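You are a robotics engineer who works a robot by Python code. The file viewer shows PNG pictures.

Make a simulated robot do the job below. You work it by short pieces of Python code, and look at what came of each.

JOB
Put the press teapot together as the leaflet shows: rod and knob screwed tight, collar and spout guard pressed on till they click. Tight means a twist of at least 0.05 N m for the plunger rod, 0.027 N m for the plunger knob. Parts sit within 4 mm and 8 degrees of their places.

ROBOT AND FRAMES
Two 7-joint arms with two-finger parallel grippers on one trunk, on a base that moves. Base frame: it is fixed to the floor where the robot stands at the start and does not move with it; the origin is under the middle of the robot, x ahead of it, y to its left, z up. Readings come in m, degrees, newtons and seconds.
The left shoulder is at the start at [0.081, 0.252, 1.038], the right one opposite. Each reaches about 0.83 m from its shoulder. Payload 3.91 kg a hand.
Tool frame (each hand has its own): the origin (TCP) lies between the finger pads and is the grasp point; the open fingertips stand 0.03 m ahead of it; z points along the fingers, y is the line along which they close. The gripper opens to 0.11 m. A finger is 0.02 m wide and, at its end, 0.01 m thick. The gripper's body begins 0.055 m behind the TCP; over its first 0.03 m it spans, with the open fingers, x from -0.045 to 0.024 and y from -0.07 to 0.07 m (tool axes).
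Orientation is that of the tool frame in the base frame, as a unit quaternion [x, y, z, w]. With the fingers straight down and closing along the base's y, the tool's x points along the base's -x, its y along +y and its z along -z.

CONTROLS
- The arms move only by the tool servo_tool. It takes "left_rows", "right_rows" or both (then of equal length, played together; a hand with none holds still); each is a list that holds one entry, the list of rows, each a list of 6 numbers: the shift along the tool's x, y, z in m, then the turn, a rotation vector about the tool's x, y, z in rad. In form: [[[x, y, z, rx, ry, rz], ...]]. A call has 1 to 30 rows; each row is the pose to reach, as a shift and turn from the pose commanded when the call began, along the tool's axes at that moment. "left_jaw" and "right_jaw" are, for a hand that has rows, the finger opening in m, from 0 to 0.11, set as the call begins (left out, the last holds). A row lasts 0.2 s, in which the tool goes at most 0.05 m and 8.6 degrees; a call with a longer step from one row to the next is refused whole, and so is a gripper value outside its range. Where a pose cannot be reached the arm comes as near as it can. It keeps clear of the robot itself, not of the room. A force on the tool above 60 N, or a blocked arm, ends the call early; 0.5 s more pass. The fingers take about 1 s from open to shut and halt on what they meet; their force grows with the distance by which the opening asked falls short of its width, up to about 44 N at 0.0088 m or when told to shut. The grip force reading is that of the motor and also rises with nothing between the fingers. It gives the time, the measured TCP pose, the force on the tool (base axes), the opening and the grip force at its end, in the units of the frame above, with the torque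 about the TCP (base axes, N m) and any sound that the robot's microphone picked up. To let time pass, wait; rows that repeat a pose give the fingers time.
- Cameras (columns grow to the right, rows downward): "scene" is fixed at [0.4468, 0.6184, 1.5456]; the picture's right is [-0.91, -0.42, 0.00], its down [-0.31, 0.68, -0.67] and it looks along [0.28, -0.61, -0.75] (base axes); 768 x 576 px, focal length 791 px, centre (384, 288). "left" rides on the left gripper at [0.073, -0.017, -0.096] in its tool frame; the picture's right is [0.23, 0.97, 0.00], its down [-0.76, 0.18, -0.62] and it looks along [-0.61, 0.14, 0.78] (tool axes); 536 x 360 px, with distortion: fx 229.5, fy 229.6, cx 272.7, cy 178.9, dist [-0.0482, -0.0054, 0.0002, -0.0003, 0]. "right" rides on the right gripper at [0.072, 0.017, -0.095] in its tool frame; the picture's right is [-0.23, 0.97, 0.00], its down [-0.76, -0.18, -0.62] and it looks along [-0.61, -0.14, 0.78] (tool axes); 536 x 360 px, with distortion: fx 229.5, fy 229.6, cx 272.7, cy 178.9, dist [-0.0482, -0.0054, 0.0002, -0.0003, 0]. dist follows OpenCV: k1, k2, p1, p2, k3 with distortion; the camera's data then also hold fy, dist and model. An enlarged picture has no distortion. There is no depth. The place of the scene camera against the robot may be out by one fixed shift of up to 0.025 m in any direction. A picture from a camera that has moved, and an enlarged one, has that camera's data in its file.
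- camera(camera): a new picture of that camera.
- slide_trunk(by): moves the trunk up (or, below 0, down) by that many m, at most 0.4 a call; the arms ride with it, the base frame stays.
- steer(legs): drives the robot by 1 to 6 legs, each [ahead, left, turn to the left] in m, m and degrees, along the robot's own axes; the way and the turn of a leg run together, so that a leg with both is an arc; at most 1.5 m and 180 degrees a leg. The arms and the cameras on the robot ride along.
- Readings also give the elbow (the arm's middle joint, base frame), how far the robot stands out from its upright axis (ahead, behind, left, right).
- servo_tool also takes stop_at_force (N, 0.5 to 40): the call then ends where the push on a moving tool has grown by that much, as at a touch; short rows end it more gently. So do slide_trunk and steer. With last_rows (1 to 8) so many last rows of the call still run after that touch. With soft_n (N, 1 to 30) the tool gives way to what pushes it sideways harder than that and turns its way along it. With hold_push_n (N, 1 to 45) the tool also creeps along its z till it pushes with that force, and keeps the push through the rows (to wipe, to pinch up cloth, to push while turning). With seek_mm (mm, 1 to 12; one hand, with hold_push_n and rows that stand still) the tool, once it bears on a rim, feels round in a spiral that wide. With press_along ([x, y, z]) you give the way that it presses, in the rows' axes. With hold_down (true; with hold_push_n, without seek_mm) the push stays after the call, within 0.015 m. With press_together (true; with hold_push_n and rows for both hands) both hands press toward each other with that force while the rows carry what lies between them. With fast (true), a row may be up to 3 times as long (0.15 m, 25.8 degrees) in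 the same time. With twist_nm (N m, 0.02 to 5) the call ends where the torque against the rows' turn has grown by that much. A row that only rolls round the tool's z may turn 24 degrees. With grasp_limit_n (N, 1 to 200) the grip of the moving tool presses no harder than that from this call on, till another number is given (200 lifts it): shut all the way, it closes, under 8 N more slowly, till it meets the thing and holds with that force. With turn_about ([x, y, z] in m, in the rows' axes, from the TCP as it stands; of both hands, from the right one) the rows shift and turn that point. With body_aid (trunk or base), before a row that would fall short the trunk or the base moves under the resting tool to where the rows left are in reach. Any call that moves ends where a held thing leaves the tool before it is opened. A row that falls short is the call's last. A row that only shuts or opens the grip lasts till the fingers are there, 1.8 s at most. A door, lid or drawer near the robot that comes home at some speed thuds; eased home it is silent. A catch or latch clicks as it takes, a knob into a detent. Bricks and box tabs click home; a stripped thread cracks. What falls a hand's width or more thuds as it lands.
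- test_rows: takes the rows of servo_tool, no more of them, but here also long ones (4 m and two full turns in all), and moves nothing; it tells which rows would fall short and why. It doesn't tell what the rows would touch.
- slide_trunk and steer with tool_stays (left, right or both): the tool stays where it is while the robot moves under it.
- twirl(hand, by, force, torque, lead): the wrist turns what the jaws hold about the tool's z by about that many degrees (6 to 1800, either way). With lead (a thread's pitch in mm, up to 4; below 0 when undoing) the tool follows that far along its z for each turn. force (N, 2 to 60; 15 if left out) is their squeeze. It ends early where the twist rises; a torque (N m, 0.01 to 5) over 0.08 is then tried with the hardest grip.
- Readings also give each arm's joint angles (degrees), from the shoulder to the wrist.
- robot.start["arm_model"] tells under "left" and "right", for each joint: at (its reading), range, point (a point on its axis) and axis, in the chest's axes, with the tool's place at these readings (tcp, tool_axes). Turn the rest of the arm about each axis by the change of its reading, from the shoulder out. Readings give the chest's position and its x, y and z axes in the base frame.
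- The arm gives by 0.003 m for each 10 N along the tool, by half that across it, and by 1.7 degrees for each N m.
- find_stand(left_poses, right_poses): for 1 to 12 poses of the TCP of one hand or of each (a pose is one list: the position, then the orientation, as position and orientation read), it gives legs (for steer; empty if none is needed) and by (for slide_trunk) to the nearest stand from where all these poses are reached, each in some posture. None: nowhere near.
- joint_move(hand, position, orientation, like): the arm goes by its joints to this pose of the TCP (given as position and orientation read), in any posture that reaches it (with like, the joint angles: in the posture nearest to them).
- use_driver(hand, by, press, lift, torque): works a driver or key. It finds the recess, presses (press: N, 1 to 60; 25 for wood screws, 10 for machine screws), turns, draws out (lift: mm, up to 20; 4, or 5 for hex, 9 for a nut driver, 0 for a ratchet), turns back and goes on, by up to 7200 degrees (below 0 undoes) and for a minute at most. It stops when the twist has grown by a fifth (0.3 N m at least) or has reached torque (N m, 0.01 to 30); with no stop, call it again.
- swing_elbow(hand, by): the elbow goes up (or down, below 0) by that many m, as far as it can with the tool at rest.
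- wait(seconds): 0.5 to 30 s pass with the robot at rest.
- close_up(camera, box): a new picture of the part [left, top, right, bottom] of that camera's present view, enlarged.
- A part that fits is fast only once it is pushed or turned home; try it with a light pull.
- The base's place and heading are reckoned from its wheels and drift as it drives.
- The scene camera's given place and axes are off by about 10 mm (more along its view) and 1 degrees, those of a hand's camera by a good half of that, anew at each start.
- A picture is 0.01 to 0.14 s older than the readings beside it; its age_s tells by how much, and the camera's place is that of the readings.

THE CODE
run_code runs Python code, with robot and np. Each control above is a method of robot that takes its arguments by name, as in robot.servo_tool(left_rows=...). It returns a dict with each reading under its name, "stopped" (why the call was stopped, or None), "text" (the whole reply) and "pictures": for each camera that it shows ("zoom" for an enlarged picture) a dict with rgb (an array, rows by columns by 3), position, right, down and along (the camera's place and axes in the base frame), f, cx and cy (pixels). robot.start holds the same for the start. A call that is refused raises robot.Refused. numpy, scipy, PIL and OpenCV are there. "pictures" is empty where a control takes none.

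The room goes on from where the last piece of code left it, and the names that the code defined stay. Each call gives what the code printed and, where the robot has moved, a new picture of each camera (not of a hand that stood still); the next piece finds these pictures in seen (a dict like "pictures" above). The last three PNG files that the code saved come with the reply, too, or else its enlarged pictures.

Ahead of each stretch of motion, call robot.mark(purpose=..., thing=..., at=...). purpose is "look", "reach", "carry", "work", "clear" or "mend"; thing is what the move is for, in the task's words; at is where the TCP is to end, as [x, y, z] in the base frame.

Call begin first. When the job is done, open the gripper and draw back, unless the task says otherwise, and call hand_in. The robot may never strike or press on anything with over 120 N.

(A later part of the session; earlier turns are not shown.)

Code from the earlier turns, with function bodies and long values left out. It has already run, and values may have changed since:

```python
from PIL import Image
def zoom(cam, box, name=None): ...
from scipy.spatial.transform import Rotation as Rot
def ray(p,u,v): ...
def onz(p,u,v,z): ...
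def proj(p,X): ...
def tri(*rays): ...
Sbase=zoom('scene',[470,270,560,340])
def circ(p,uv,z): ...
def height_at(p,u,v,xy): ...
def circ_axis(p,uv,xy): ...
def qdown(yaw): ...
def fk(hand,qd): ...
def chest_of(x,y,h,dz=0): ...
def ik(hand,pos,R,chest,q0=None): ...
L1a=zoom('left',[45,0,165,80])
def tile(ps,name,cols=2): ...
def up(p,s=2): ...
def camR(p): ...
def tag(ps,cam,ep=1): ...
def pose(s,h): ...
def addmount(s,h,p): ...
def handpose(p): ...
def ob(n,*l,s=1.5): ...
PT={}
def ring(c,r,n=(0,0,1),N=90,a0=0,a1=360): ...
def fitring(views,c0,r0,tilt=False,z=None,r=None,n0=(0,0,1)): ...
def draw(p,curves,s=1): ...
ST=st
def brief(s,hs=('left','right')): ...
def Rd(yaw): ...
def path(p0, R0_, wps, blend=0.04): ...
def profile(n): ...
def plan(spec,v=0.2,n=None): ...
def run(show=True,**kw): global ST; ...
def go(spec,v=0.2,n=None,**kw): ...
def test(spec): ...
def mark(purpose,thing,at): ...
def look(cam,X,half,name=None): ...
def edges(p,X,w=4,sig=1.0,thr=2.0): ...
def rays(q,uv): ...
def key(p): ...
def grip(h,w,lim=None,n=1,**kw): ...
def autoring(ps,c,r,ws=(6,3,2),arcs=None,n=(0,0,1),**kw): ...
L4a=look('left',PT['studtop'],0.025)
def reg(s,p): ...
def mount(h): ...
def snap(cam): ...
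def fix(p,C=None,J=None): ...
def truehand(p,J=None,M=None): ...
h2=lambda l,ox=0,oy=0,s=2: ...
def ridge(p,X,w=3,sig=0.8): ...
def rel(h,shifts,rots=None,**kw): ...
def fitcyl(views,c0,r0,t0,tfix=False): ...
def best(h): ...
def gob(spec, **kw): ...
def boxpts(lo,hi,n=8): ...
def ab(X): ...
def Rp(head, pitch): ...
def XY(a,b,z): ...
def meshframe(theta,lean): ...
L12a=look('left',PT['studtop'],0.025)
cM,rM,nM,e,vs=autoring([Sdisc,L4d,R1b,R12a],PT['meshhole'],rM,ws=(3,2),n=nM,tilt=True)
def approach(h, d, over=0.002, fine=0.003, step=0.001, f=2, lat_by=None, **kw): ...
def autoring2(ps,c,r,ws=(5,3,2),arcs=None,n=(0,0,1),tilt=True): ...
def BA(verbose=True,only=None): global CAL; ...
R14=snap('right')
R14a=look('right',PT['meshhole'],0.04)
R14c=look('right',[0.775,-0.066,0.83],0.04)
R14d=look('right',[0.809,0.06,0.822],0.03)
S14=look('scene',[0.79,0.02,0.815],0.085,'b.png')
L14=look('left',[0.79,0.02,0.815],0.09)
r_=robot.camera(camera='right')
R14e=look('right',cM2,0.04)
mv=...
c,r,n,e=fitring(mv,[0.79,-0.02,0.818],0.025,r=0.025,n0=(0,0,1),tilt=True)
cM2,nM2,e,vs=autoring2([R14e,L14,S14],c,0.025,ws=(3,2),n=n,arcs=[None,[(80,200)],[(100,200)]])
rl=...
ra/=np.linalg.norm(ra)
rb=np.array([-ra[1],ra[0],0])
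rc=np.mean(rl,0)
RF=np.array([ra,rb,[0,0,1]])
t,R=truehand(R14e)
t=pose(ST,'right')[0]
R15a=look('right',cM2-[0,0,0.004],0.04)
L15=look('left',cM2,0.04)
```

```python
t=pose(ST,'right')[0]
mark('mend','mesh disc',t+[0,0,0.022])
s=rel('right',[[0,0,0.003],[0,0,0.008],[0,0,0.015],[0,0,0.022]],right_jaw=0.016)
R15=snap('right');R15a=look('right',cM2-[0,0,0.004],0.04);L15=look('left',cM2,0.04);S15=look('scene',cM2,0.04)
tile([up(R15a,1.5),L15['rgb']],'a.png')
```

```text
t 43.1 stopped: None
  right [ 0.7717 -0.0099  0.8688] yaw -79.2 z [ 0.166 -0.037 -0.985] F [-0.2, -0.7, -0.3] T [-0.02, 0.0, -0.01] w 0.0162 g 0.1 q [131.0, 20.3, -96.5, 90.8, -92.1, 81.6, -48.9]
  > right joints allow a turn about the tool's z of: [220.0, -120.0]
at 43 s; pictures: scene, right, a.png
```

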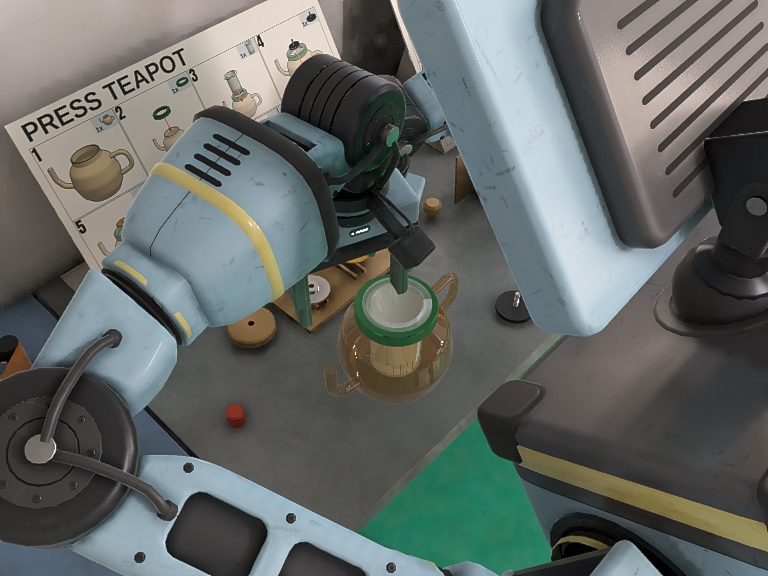

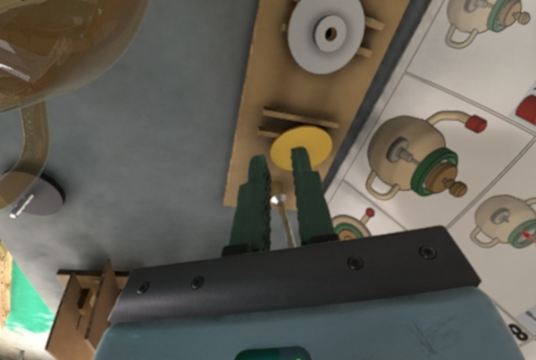

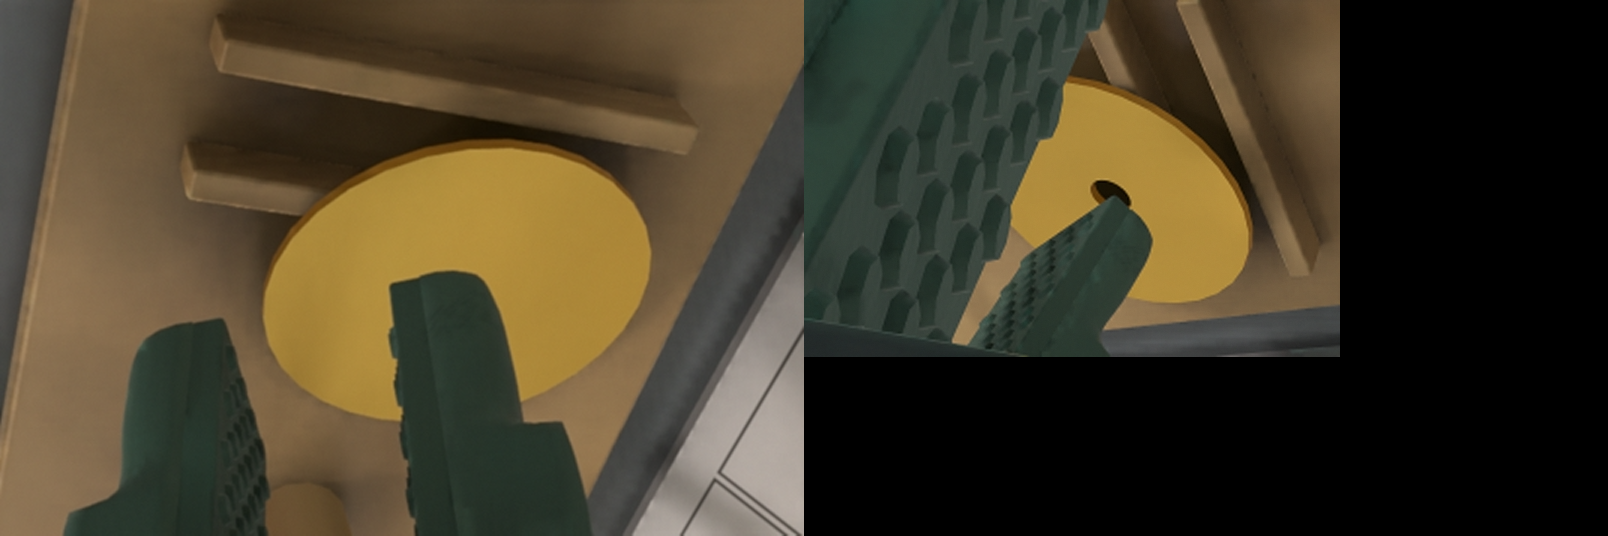

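```python
mv=[(R15a,h2([(264,315),(300,390),(390,420),(530,400),(651,250),(600,172),(490,148),(360,180)],s=1.5)),(L15,[(446,240),(380,302),(280,85),(380,130)])]
c,r,n,e=fitring(mv,[0.798,-0.02,0.815],0.025,r=0.025,n0=nM,tilt=True);print(c,n,e)
cM2,nM2,e,vs=autoring2([R15a,L15],c,0.025,ws=(2,2),n=n,arcs=[[(-50,235)],[(-30,140)]]);print(cM2,nM2,e,np.degrees(np.arccos(nM2[2])),np.degrees(np.arctan2(nM2[1],nM2[0])))
cR,nR,e,vs=autoring2([R15a],cM2,0.025,ws=(2,2),n=nM2,arcs=[[(-50,235)]]);print(cR,nR,e)
rl=[onz(fix(R15a),*uv,0.8157) for uv in h2([(227,46),(219,71),(697,128),(688,154),(192,174),(186,199)],s=1.5)]
ra=(rl[2]+rl[3]-rl[0]-rl[1]);ra/=np.linalg.norm(ra);rb=np.array([-ra[1],ra[0],0]);rc=np.mean(rl[:4],0)-0.0079*rb;print('heading',np.degrees(np.arctan2(ra[1],ra[0])),rc)
RF=np.array([ra,rb,[0,0,1]])
print('rails',(np.array(rl)-rc)@RF.T);print('disc',RF@(cM2-rc),RF@(cR-rc))
R15b=look('right',[0.78,-0.066,0.822],0.03);R15c=look('right',[0.812,0.061,0.8245],0.02);L15c=look('left',[0.812,0.061,0.8245],0.02)
tile([R15b,R15c,L15c],'a.png')
print('leaflet',ab(PT['leafR']),ab(cM2))
```

```text
[ 0.7989 -0.0197  0.8148] [-0.0687 -0.2077  0.9758] 0.17152970692163072
[ 0.7989 -0.0196  0.8149] [-0.0669 -0.2195  0.9733] 0.1172559810035459 13.267275598113065 -106.9601428643081
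[ 0.7987 -0.0194  0.8154] [-0.0755 -0.2351  0.969 ] 0.039128089019711126
heading -17.134317765715004 [0.7969 0.0004 0.8157]
rails [[-0.0297  0.0094  0.    ]
 [-0.0299  0.0064  0.    ]
 [ 0.0296  0.0096  0.    ]
 [ 0.03    0.0062  0.    ]
 [-0.0302 -0.0064  0.    ]
 [-0.0302 -0.0097  0.    ]]
disc [ 0.0078 -0.0185 -0.0008] [ 0.0075 -0.0184 -0.0003]
leaflet [0.8141 0.1063 0.8043] [0.7621 0.2403 0.8149]
at 43 s; pictures: a.png
```

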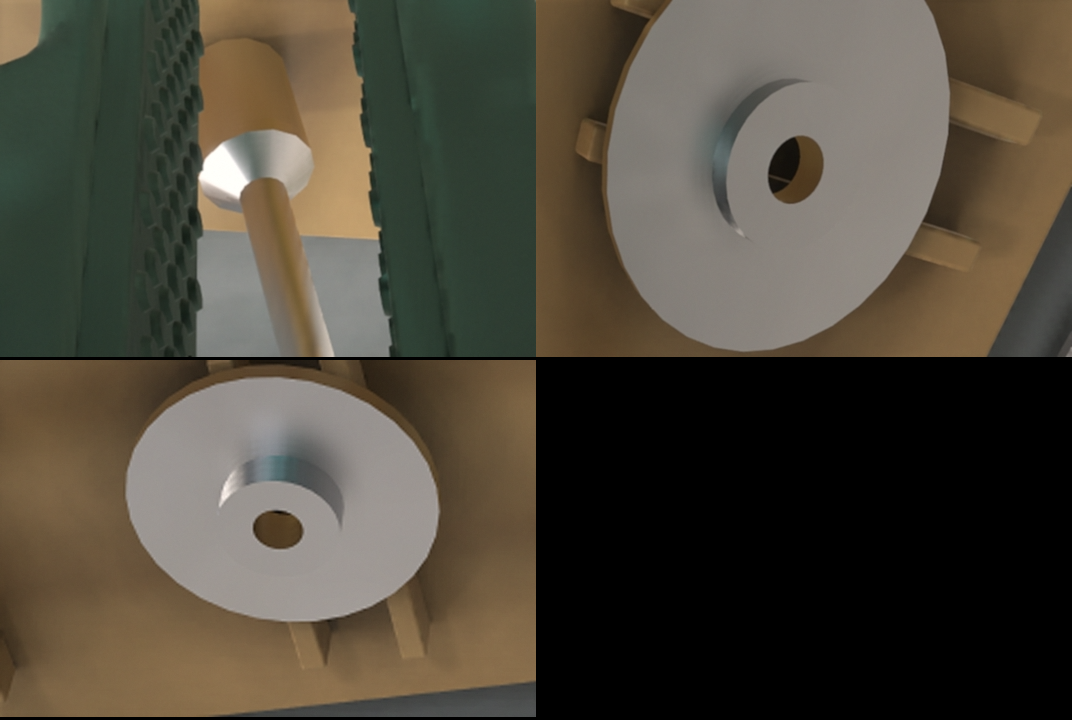

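```python
rodxy=onz(fix(R15b),256,171,0.8235);print('rod',rodxy,RF@(rodxy-rc))
sp2=tri(ray(fix(R15c),260,169.5),ray(fix(L15c),278,169.5));print('spiral',sp2)
nM=nM2;RM=meshframe(4,8)
cMid=np.array([0.7988,-0.0195,0.8143])
gM=cMid-RM@[0.003,0,0.0245];print(gM,'rod top in tool',RM.T@(np.r_[rodxy[:2],0.9102]-gM))
tips=np.array([[sx*0.0097,sy*y,0.03] for sy in(-1,1) for y in (0.025,0.037) for sx in (-1,1)])
print((gM+tips@RM.T-rc)@RF.T+[0,0,0.8157])
mark('mend','mesh disc',gM)
s=gob({'right':[(gM+[0,0,0.020],RM)]},right_jaw=0.060,v=0.14)
R16=snap('right');R16a=look('right',cMid,0.04)
cR,nR,e,vs=autoring2([R16a],cM2,0.025,ws=(10,6,3,2),n=nM2);print(cR,nR,e)
t,R=truehand(R16);print(t,R.T@(cR-t+[0,0,0.02]))
tile([draw(R16a,[ring(cR,0.025,nR,N=30),t+tips@R.T-[0,0,0.02]],1.5)],'a.png',1)
```

```text
rod [ 0.7777 -0.0629  0.8235] [ 0.0003 -0.0661  0.0078]
spiral (array([0.8108, 0.0631, 0.8247]), [1.064910017287541e-05, 1.0649100172867098e-05])
[ 0.7985 -0.019   0.839 ] rod top in tool [-0.0569 -0.0093 -0.0641]
[[-0.0162 -0.0336  0.8102]
 [-0.0176 -0.0145  0.8075]
 [-0.0282 -0.0345  0.81  ]
 [-0.0296 -0.0153  0.8073]
 [ 0.0337 -0.0299  0.811 ]
 [ 0.0323 -0.0107  0.8083]
 [ 0.0456 -0.029   0.8112]
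 [ 0.0442 -0.0098  0.8085]]
t 45.3 stopped: None
  right [ 0.7984 -0.0197  0.8593] yaw -103.1 z [-0.014 -0.136 -0.991] F [-0.8, -0.1, -0.5] T [-0.02, 0.02, 0.03] w 0.0598 g 0.0 q [130.0, 10.8, -98.3, 72.1, -87.2, 91.0, -35.4]
  > right joints allow a turn about the tool's z of: [210.0, -130.0]
[ 0.7989 -0.0195  0.8145] [-0.076  -0.2328  0.9696] 0.04975173279836605
[ 0.7982 -0.0196  0.8586] [0.0035 0.0003 0.0239]
at 45 s; pictures: scene, right, a.png
```

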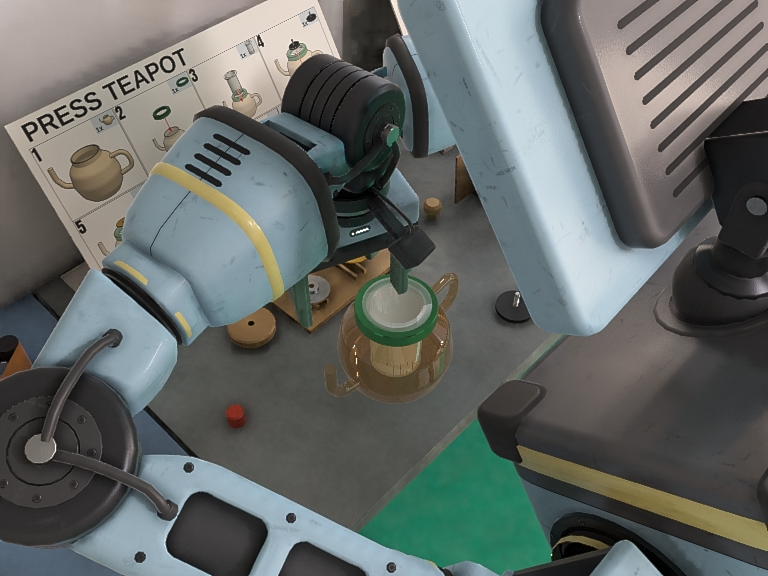

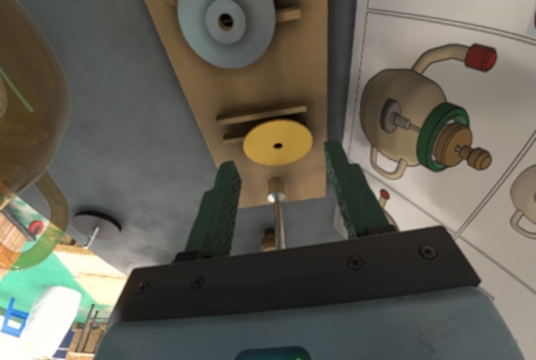

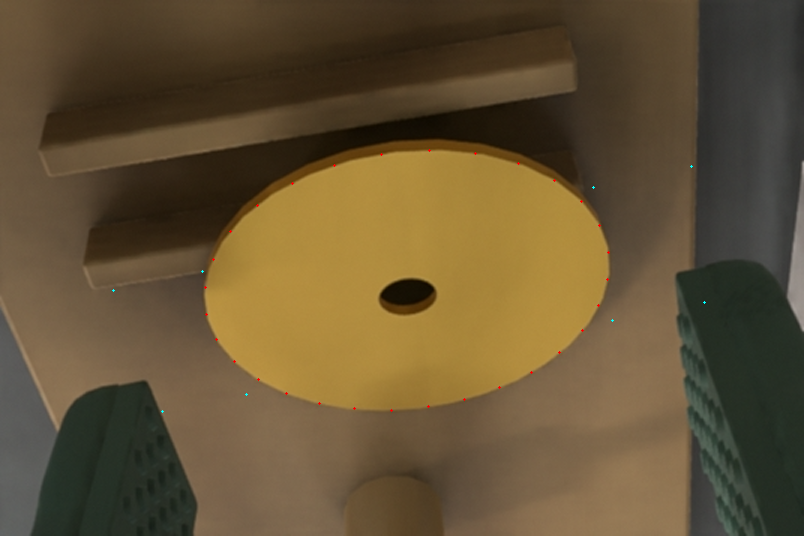

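```python
mark('reach','mesh disc',gM)
s=rel('right',[[0.0002,0,-z] for z in (0.005,0.010,0.014,0.017,0.0185,0.0193)],stop_at_force=2.5)
R17=snap('right');R17a=look('right',cMid,0.04)
cR,nR,e,vs=autoring2([R17a],cM2,0.025,ws=(12,6,3,2),n=nM2);print(cR,nR,e)
t,R=truehand(R17);inh=R.T@(cR-t);print(t,inh)
if not s['stopped'] and inh[2]<0.0255 and abs(inh[1])<0.001:
    s=grip('right',0.046,lim=7)
    R18=snap('right');R18a=look('right',cMid,0.04)
    tile([up(R17a,1.4),up(R18a,1.4)],'a.png')
```

```text
t 46.8 stopped: None
  right [ 0.7996 -0.0199  0.8406] yaw -103.0 z [-0.014 -0.136 -0.991] F [-0.5, -0.6, -0.7] T [0.0, 0.0, 0.0] w 0.0598 g 0.0 q [128.4, 10.6, -99.0, 71.9, -88.4, 89.4, -35.3]
  > right joints allow a turn about the tool's z of: [210.0, -130.0]
[ 0.7999 -0.0202  0.8143] [-0.0789 -0.2322  0.9695] 0.0445166411277495
[ 0.8    -0.0199  0.8399] [ 0.0031 -0.0005  0.0254]
t 48.0 stopped: None
  right [ 0.7996 -0.0199  0.8405] yaw -103.0 z [-0.014 -0.136 -0.991] F [0.1, 0.2, -0.2] T [0.02, 0.02, 0.02] w 0.0493 g 5.7 q [128.4, 10.6, -99.0, 71.9, -88.4, 89.4, -35.3]
  > right joints allow a turn about the tool's z of: [210.0, -130.0]
at 48 s; pictures: scene, right, a.png
```

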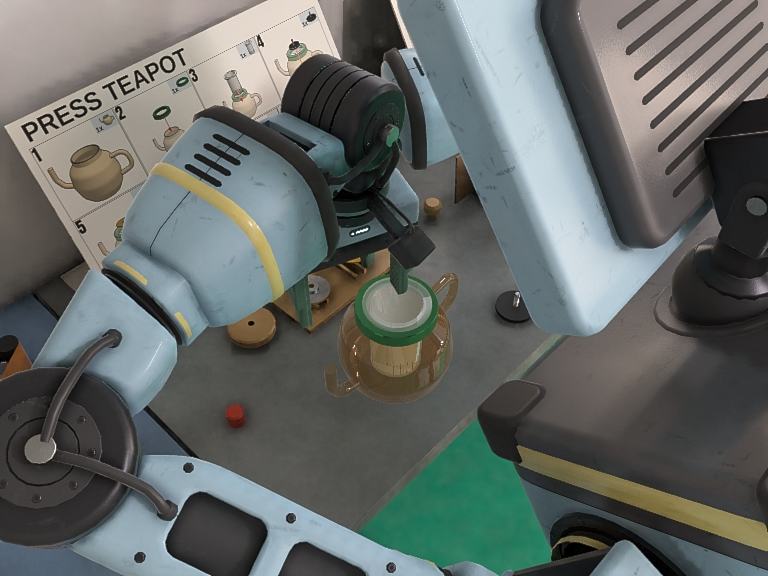

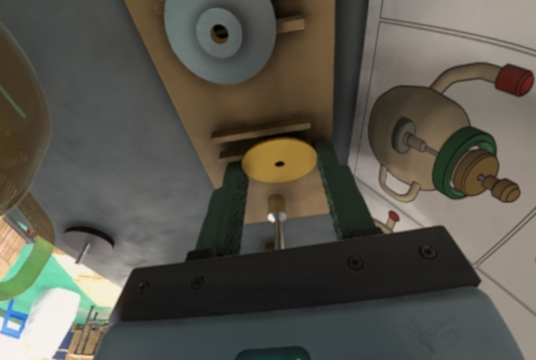

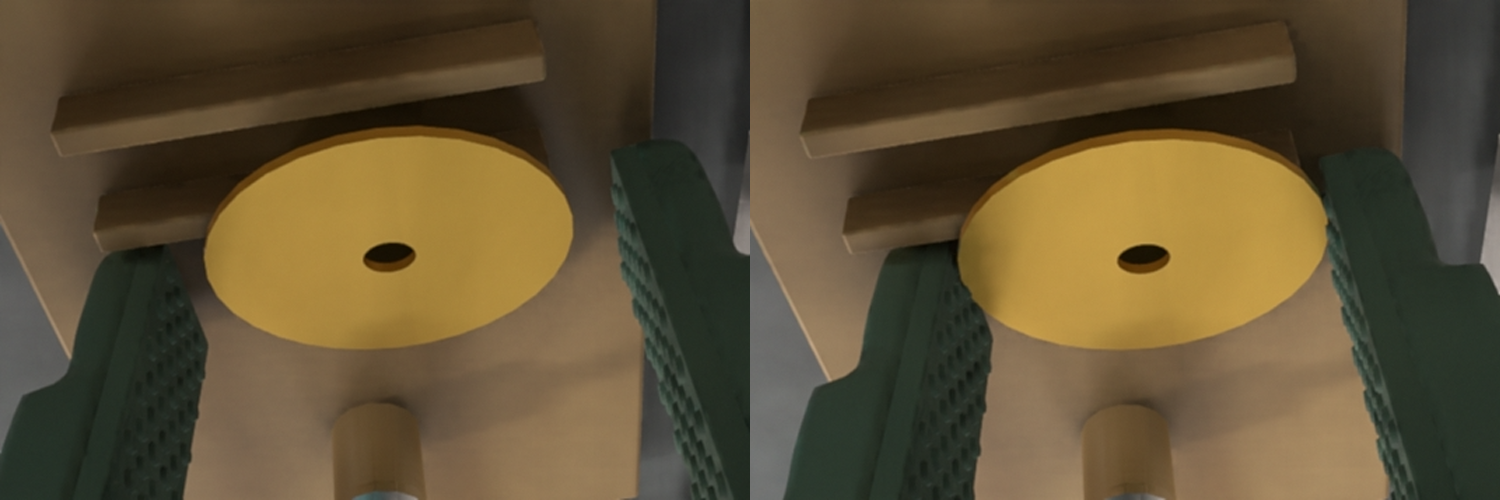

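```python
cR,nR,e,vs=autoring2([R18a],cR,0.025,ws=(6,3,2),n=nR);t,R=truehand(R18);inh=R.T@(cR-t);inn=R.T@nR;print(inh,inn)
def level(inn,yaw):
    R=Rd(yaw); n=R@inn; ax=np.cross(n,[0,0,1]); return Rot.from_rotvec(ax/np.linalg.norm(ax)*np.arccos(n[2])).as_matrix()@R
RP=level(inn,-45);stud=PT['studtop']
hov=stud+[0,0,0.009]-RP@inh;print(hov)
w={'right':[(t+[0,0,0.135],R,0.04),(hov+[0,0,0.105],RP,0.05),(hov,RP)]}
test(w)
mark('carry','mesh disc',hov-[0,0,0.03])
s=gob(w,v=0.17)
R19=snap('right');R19a=look('right',stud,0.035);L19=look('left',stud,0.035);S19=look('scene',stud,0.035)
tile([R19a,L19],'a.png')
```

```text
[0.0031 0.0001 0.0249] [-0.3791 -0.0137 -0.9252]
[ 0.5696 -0.026   0.8634]
every row is in reach
t 52.8 stopped: None
  right [ 0.5691 -0.0252  0.8643] yaw -45.3 z [ 0.254 -0.28  -0.926] F [-0.2, 0.7, 0.0] T [-0.01, -0.04, -0.03] w 0.0493 g 4.8 q [135.3, 32.2, -100.3, 139.7, -102.3, 95.7, -47.3]
  > right joints allow a turn about the tool's z of: [220.0, -120.0]
at 53 s; pictures: scene, right, a.png
```

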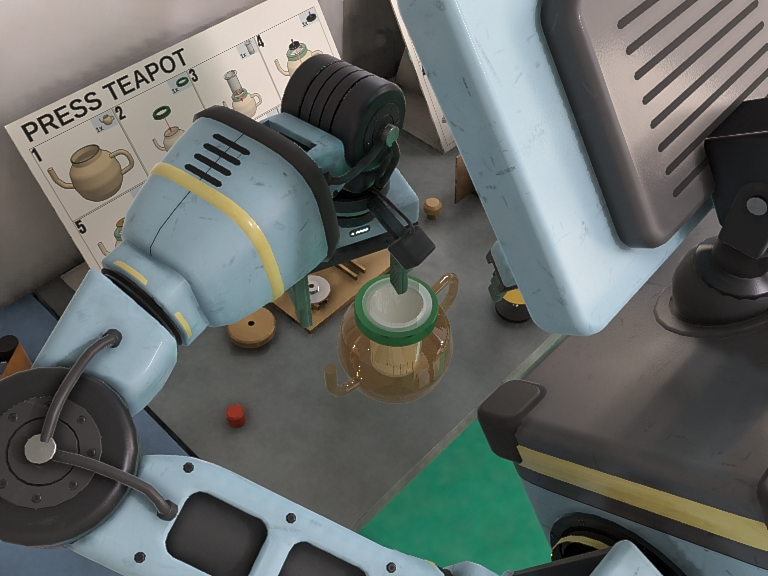

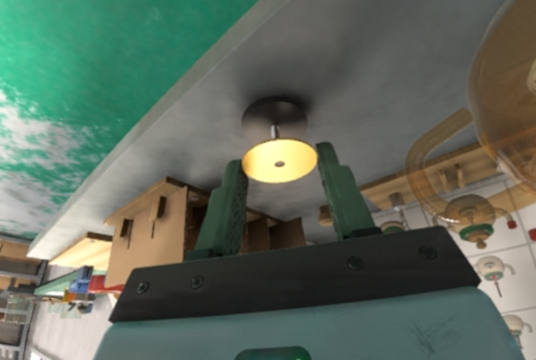

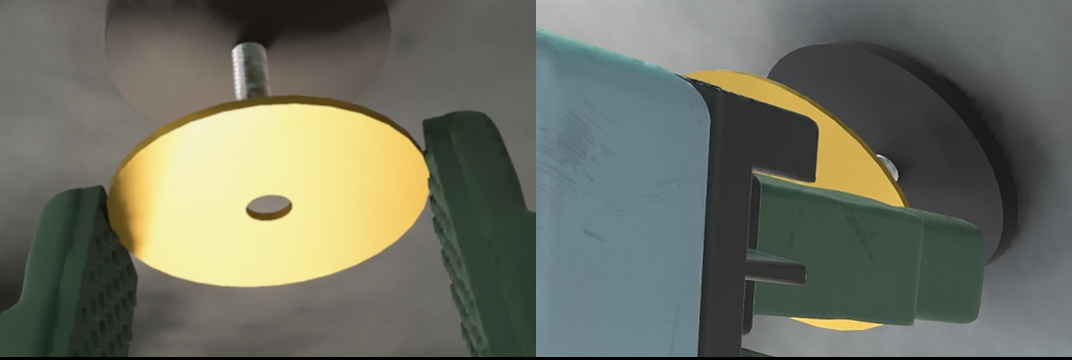

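```python
R19b=look('right',stud-[0,0,0.023],0.03)
t,R=truehand(R19);c0=t+R@inh
cB,rB,_,e,vs=autoring([Sbase,L4a,L1a,L12a],stud-[0,0,0.0235],0.0245,ws=(6,3,2));print('base',cB,rB,e,stud)
def vis(p,c,r,n=(0,0,1)): return draw(p,[ring(c,r,n,N=36),ring(c,r,n,N=36)[:1]+np.random.randn(20,3)*0.0002,ring(c,r,n,N=36)[9:10]+np.random.randn(20,3)*0.0002],1.4)
c1,n1,e,v1=autoring2([R19a],c0,0.025,ws=(4,3,2),n=R@inn);print('mesh R',c1,n1,e,R.T@(c1-t))
b1,_,e,vb1=autoring2([R19b],cB,rB,ws=(8,4,2),tilt=False,arcs=[[(20,250)]]);print('base R',b1,e)
b2,_,e,vb2=autoring2([L19],cB,rB,ws=(5,3,2),tilt=False,arcs=[[(50,230)]]);print('base L',b2,e)
c2,_,_,e=fitring([(L19,[(185,70),(280,107),(355,190),(300,330),(260,321),(345,325)])],c1,0.025,r=0.025);print('mesh L',c2,e)
c2,_,e,v2=autoring2([L19],c2,0.025,ws=(3,2),tilt=False,arcs=[[(90,205),(-5,25)]]);print('mesh L',c2,e)
cj=fitring(v1+v2,c1,0.025)[:2];bj=fitring(vb1+vb2,cB,rB)[:2];print(cj,bj);print('R',b1-c1,'L',b2-c2,'joint',bj[0]-cj[0])
tile([vis(R19a,c1,0.025,n1),vis(R19b,b1,rB),vis(L19,c2,0.025),vis(L19,b2,rB)],'a.png')
```

```text
base [ 0.574  -0.0311  0.8068] 0.02446319756778871 0.08828285796935384 [ 0.574  -0.0308  0.8302]
mesh R [ 0.574  -0.0306  0.8399] [ 0.0037 -0.0001  1.    ] 0.04496892526569679 [0.003  0.0001 0.025 ]
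base R [ 0.5732 -0.0306  0.8078] 0.0373529095965934
base L [ 0.5734 -0.0314  0.8061] 0.019620295393586035
mesh L [ 0.574  -0.0305  0.84  ] 0.11900148588812366
mesh L [ 0.5746 -0.0293  0.8409] 0.04911980177339098
(array([ 0.5739, -0.0305,  0.8399]), np.float64(0.024953971510426755)) (array([ 0.5737, -0.0312,  0.8069]), np.float64(0.02465977614711269))
R [-0.0008  0.     -0.032 ] L [-0.0011 -0.002  -0.0348] joint [-0.0002 -0.0006 -0.033 ]
at 53 s; pictures: a.png
```

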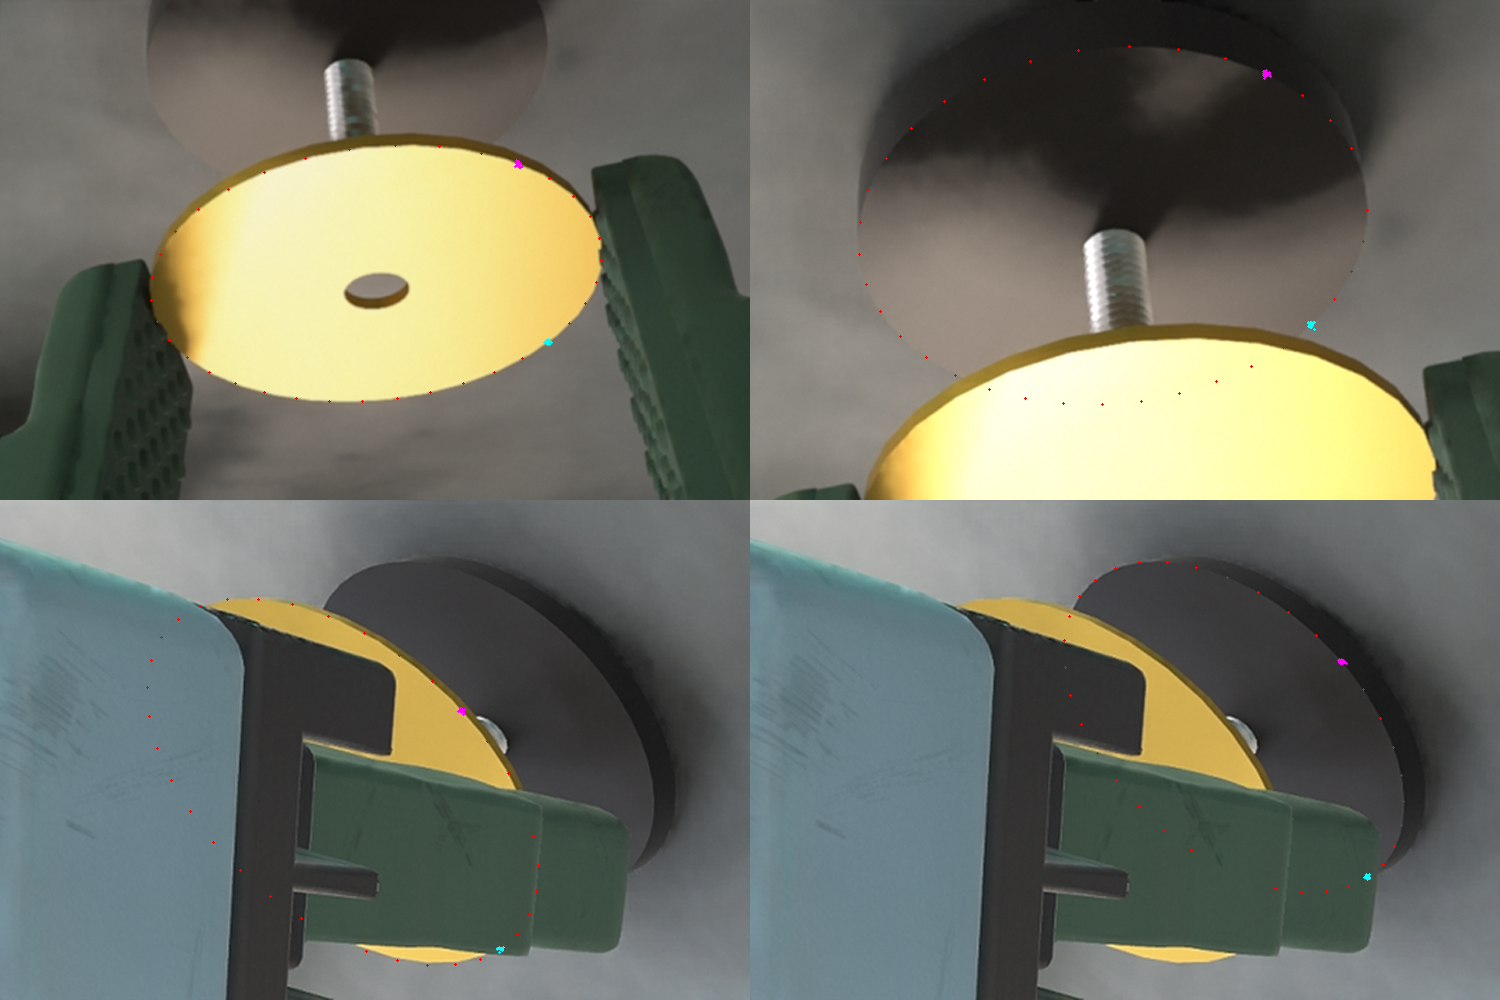

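```python
mark('carry','mesh disc',hov-[0,0,0.031])
s=rel('right',[[-0.0004,-0.0004,-z] for z in (0.004,0.007,0.009,0.011,0.014,0.018,0.023,0.027,0.0295,0.0307)],stop_at_force=2.5)
R20=snap('right');R20a=look('right',cB+[0,0,0.008],0.035);L20=look('left',cB,0.035)
tile([R20a,L20],'a.png')
```

```text
t 55.2 stopped: None
  right [ 0.5696 -0.0261  0.8347] yaw -45.3 z [ 0.254 -0.28  -0.926] F [-0.6, -0.6, 0.4] T [0.0, -0.01, -0.01] w 0.0493 g 4.9 q [132.7, 31.6, -104.5, 139.5, -107.8, 93.9, -45.9]
  > right joints allow a turn about the tool's z of: [220.0, -130.0]
at 55 s; pictures: scene, right, a.png
```

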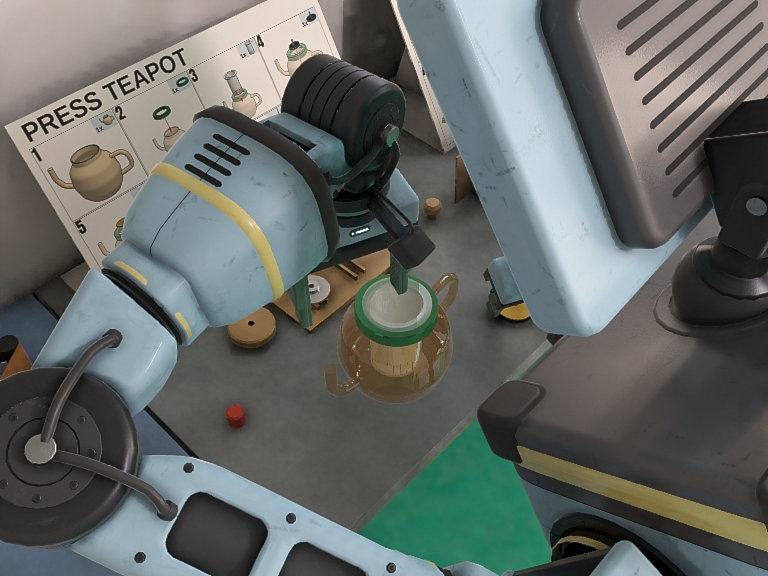

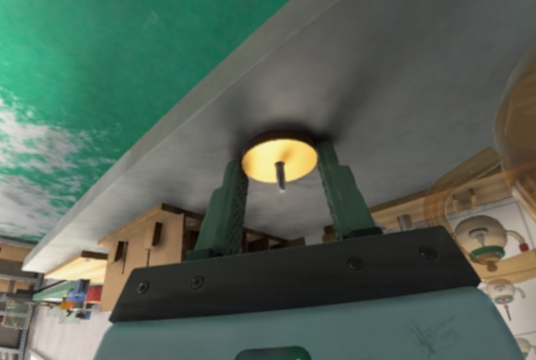

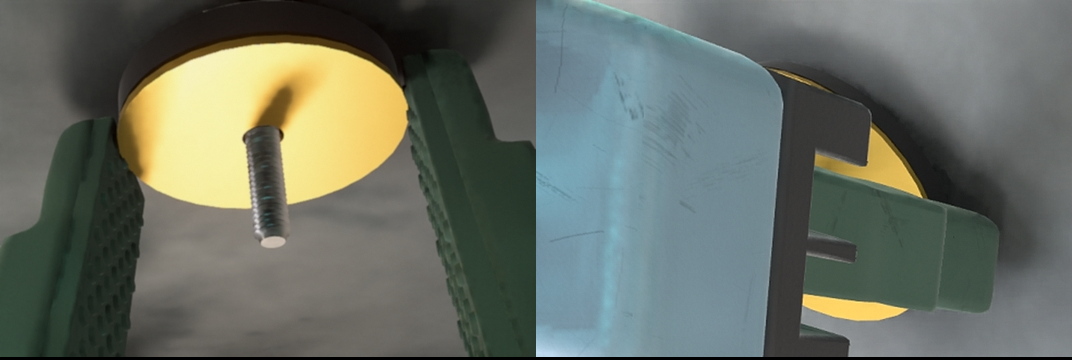

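```python
sp=sp2[0];gS=np.array([sp[0],sp[1],0.8188+0.0005+0.03])
t=pose(ST,'right')[0]
mark('clear','mesh disc',t+[0,0,0.1])
s=grip('right',0.060,show=False)
t,R=pose(ST,'right')
w={'right':[(t+[0,0,0.135],R,0.06),(XY(0.735,0.27,0.965),Rd(-35),0.05),(gS+[0,0,0.022],Rd(-35))]}
test(w)
mark('reach','grey plate',gS)
s=gob(w,v=0.2)
R21=snap('right');R21a=look('right',sp,0.03)
cS,nS,e,vs=autoring2([R21a],sp-[0,0,0.006],0.0229,ws=(10,6,3,2));print(cS,nS,e)
print(autoring([R21a],sp,0.0036,ws=(10,6,3),z=sp[2])[:2])
t,R=truehand(R21);print(t,R.T@(cS-t))
tile([draw(R21a,[ring(cS,0.0229,nS,N=30)],1.4),look('left',stud,0.03)],'a.png')
```

```text
every row is in reach
t 59.4 stopped: None
  right [0.8103 0.0651 0.8683] yaw -35.2 z [ 0.  0. -1.] F [0.8, -0.2, 0.1] T [0.01, 0.02, 0.01] w 0.0603 g 0.0 q [128.1, 2.7, -92.8, 66.5, -85.0, 89.3, -100.5]
  > right joints allow a turn about the tool's z of: [270.0, -70.0]
[0.8109 0.0632 0.8182] [ 0.0001 -0.0064  1.    ] 0.036263328833777836
(array([0.8107, 0.0634, 0.8247]), np.float64(0.0035752588842956515))
[0.8105 0.0644 0.8684] [-0.0011 -0.0007  0.0503]
at 59 s; pictures: scene, right, a.png
```

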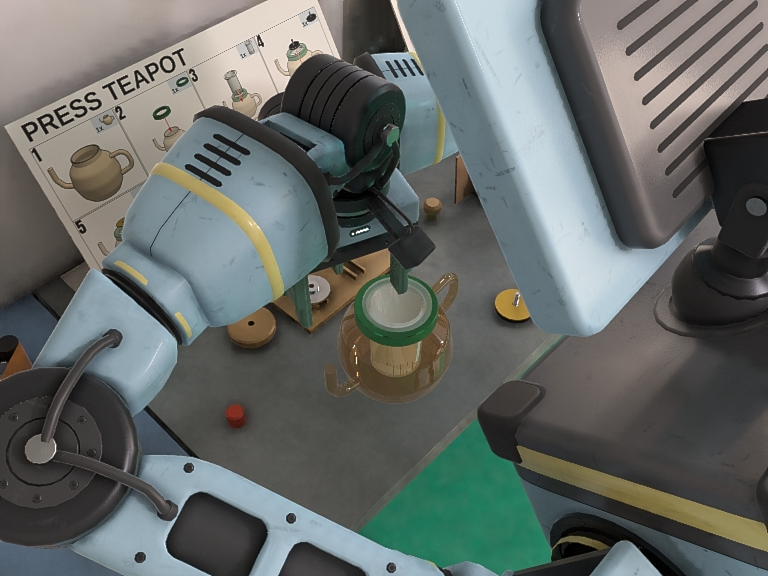

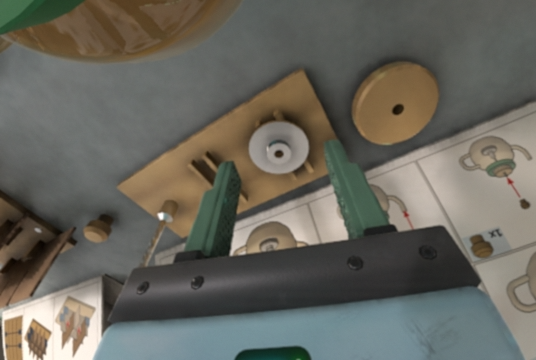

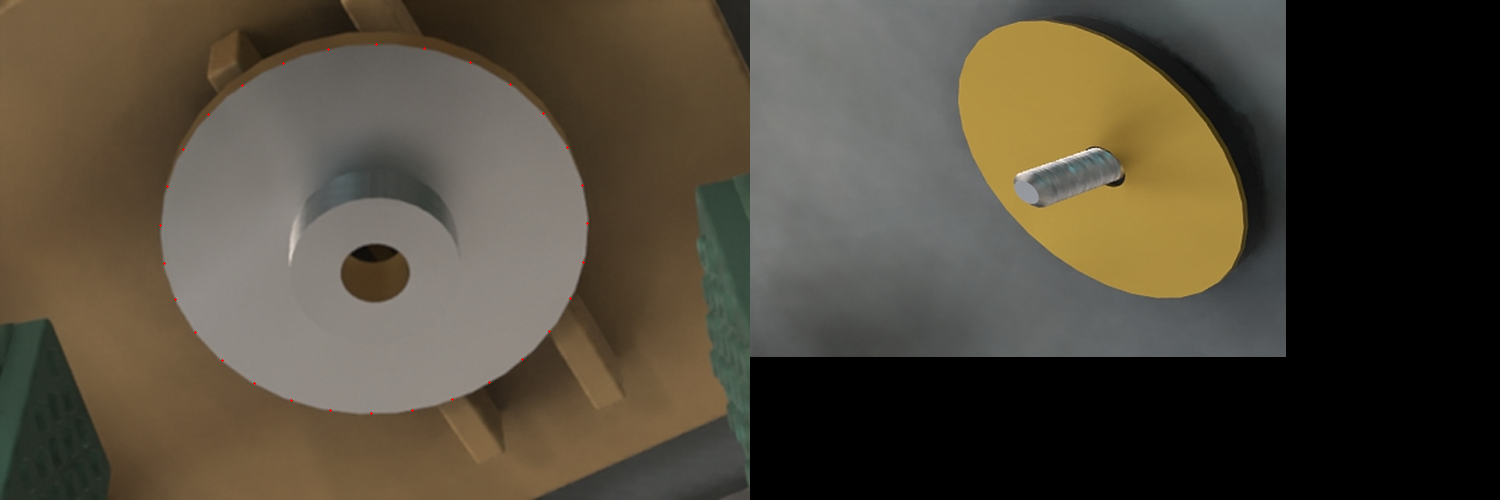

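```python
mark('reach','grey plate',gS)
d=R@[-0.0010,-0.0007,0]
s=rel('right',[d*f+[0,0,-z] for f,z in ((.3,0.004),(.7,0.010),(1,0.015),(1,0.018),(1,0.0192))],right_jaw=0.027)
R22=snap('right');R22a=look('right',sp,0.03)
c=autoring([R22a],sp,0.0036,ws=(12,6,3),z=sp[2])[0]
cS,nS,e,vs=autoring2([R22a],c-[0,0,0.006],0.0229,ws=(6,3,2),tilt=False,arcs=[[(95,195),(-55,-15)]]);t,R=truehand(R22);inh=R.T@(cS-t);print(cS,e,inh)
if abs(s['right_force'][2])<1.5 and 0.0297<inh[2]<0.0316:
    s=grip('right',0.013,lim=12)
R23=snap('right');R23a=look('right',sp,0.03)
tile([draw(R22a,[ring(cS,0.0229,N=30)],1.4),up(R23a,1.4)],'a.png')
```

```text
t 60.8 stopped: None
  right [0.8093 0.0635 0.8517] yaw -34.9 z [ 0.  0. -1.] F [0.2, 0.4, -0.2] T [-0.01, -0.02, 0.0] w 0.0423 g 0.1 q [126.5, 2.8, -93.6, 66.7, -86.1, 87.8, -100.5]
  > right joints allow a turn about the tool's z of: [270.0, -70.0]
[0.811  0.0636 0.8183] 0.029563424189606863 [-0.0009  0.0003  0.0324]
at 61 s; pictures: scene, right, a.png
```

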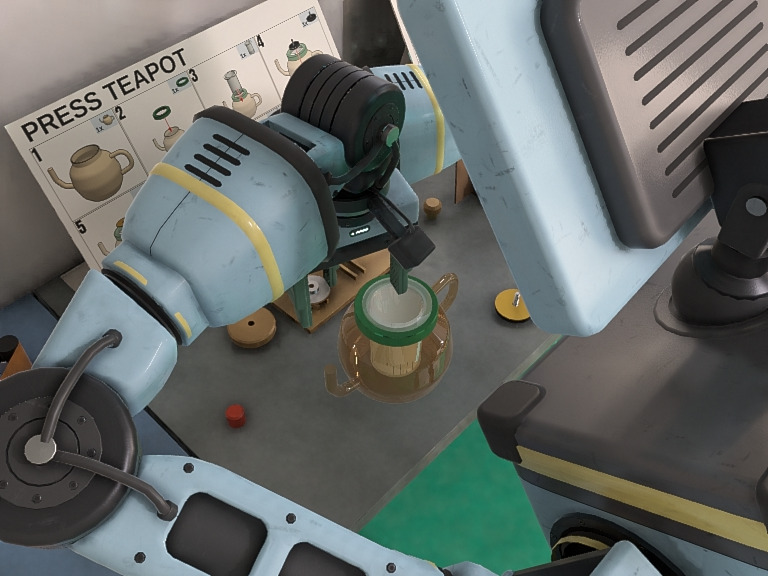

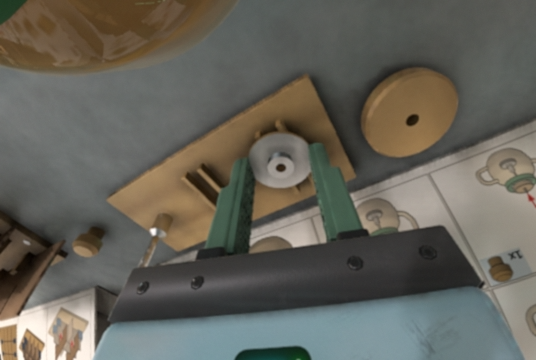

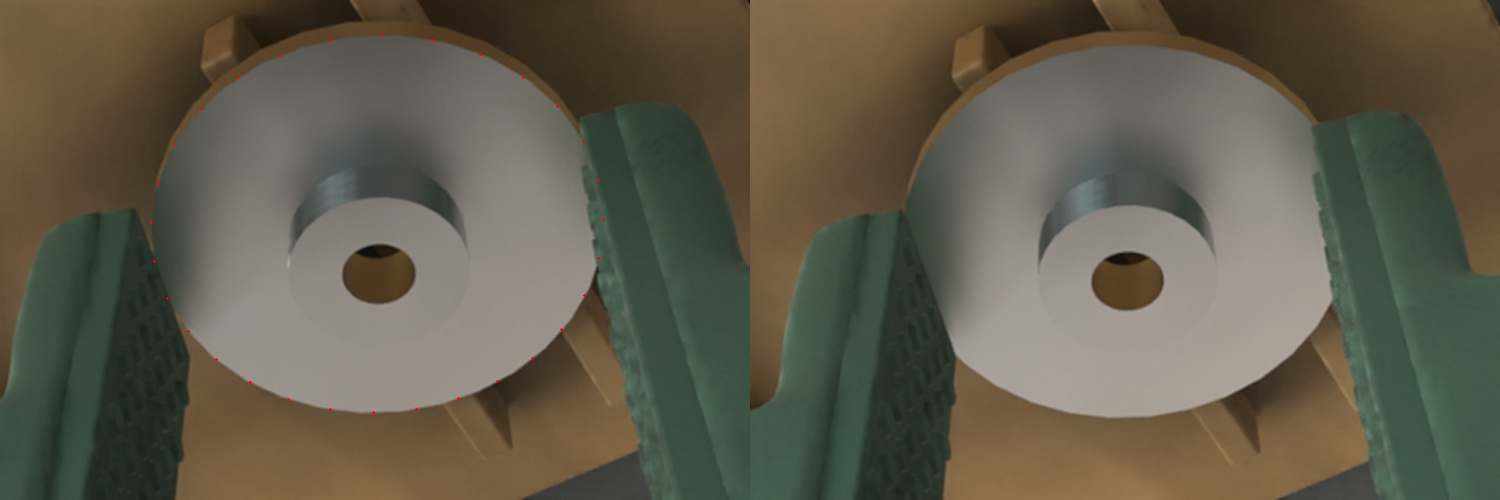

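```python
d=R@[-0.0007,0.0002,0.0017]
s=rel('right',[d,d],show=False)
s=grip('right',0.012,lim=12)
R23=snap('right');R23a=look('right',sp,0.03)
cS,nS,e,vs=autoring2([R23a],cS,0.0229,ws=(8,3,2),tilt=False,arcs=[[(105,185),(-50,-20)]]);t,R=truehand(R23);inh=R.T@(cS-t);print(cS,e,inh)
tile([draw(R23a,[ring(cS,0.0229,N=30)],1.4)],'a.png',1)
```

```text
t 63.2 stopped: None
  right [0.8103 0.0632 0.8501] yaw -34.9 z [ 0.  0. -1.] F [-0.2, 0.3, -0.4] T [0.02, 0.02, 0.0] w 0.0161 g 12.6 q [126.4, 2.8, -93.7, 66.6, -86.2, 87.8, -100.6]
  > right joints allow a turn about the tool's z of: [270.0, -70.0]
[0.809  0.0658 0.8231] 0.06196536383116201 [0.0027 0.0011 0.0272]
at 63 s; pictures: scene, right, a.png
```

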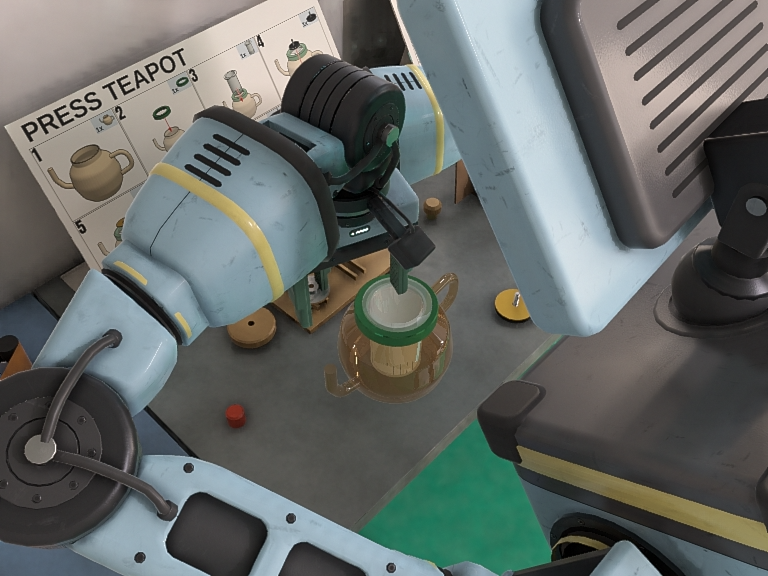

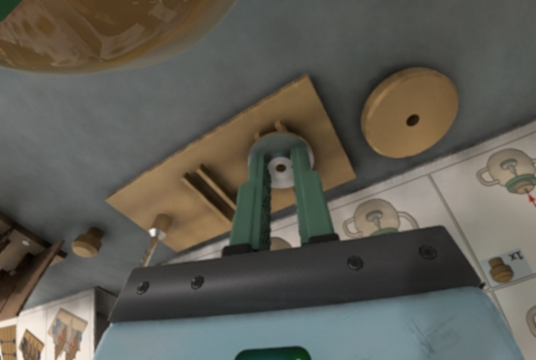

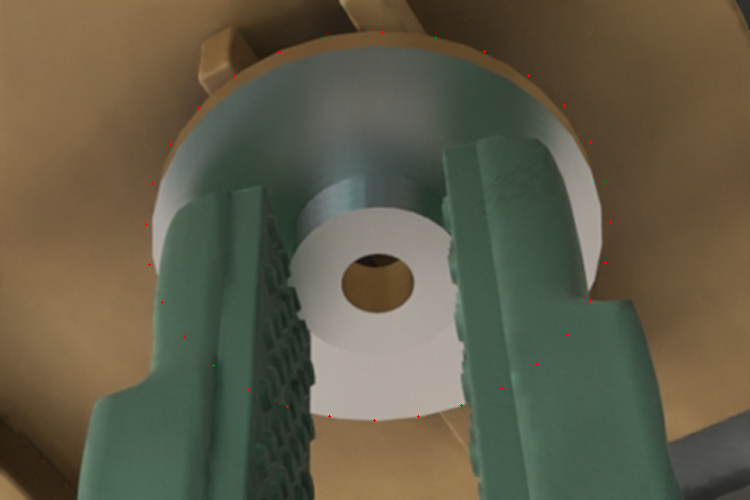

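```python
hov=np.array([stud[0],stud[1]-0.0003,0.8702])
w={'right':[(t+[0,0,0.03],Rd(-35),0.015),(XY(0.735,0.27,0.965),Rd(-35),0.05),(hov+[0,0,0.09],Rd(-35),0.05),(hov,Rd(-35))]}
test(w)
mark('carry','grey plate',hov-[0,0,0.028])
s=gob(w,v=0.18)
R24=snap('right');R24a=look('right',stud,0.035);L24=look('left',stud,0.035);S24=look('scene',stud,0.035)
t,R=truehand(R24);c0=t+R@[0,0,0.0309];m0=cB+[0,0,0.0016]
tile([draw(p,[ring(c0,0.0229,N=30),ring(m0,0.025,N=30)],sc) for p,sc in((R24a,1.4),(L24,1.4))],'a.png');Image.fromarray(draw(S24,[ring(c0,0.0229,N=30),ring(m0,0.025,N=30)])).save('b.png')
```

```text
every row is in reach
t 66.8 stopped: None
  right [ 0.5721 -0.0321  0.8686] yaw -34.9 z [ 0.  0. -1.] F [-0.3, -0.9, -0.9] T [-0.01, -0.02, 0.01] w 0.0161 g 12.3 q [130.1, 41.7, -92.3, 130.7, -85.2, 88.4, -75.5]
  > right joints allow a turn about the tool's z of: [250.0, -90.0]
at 67 s; pictures: scene, right, a.png, b.png
```

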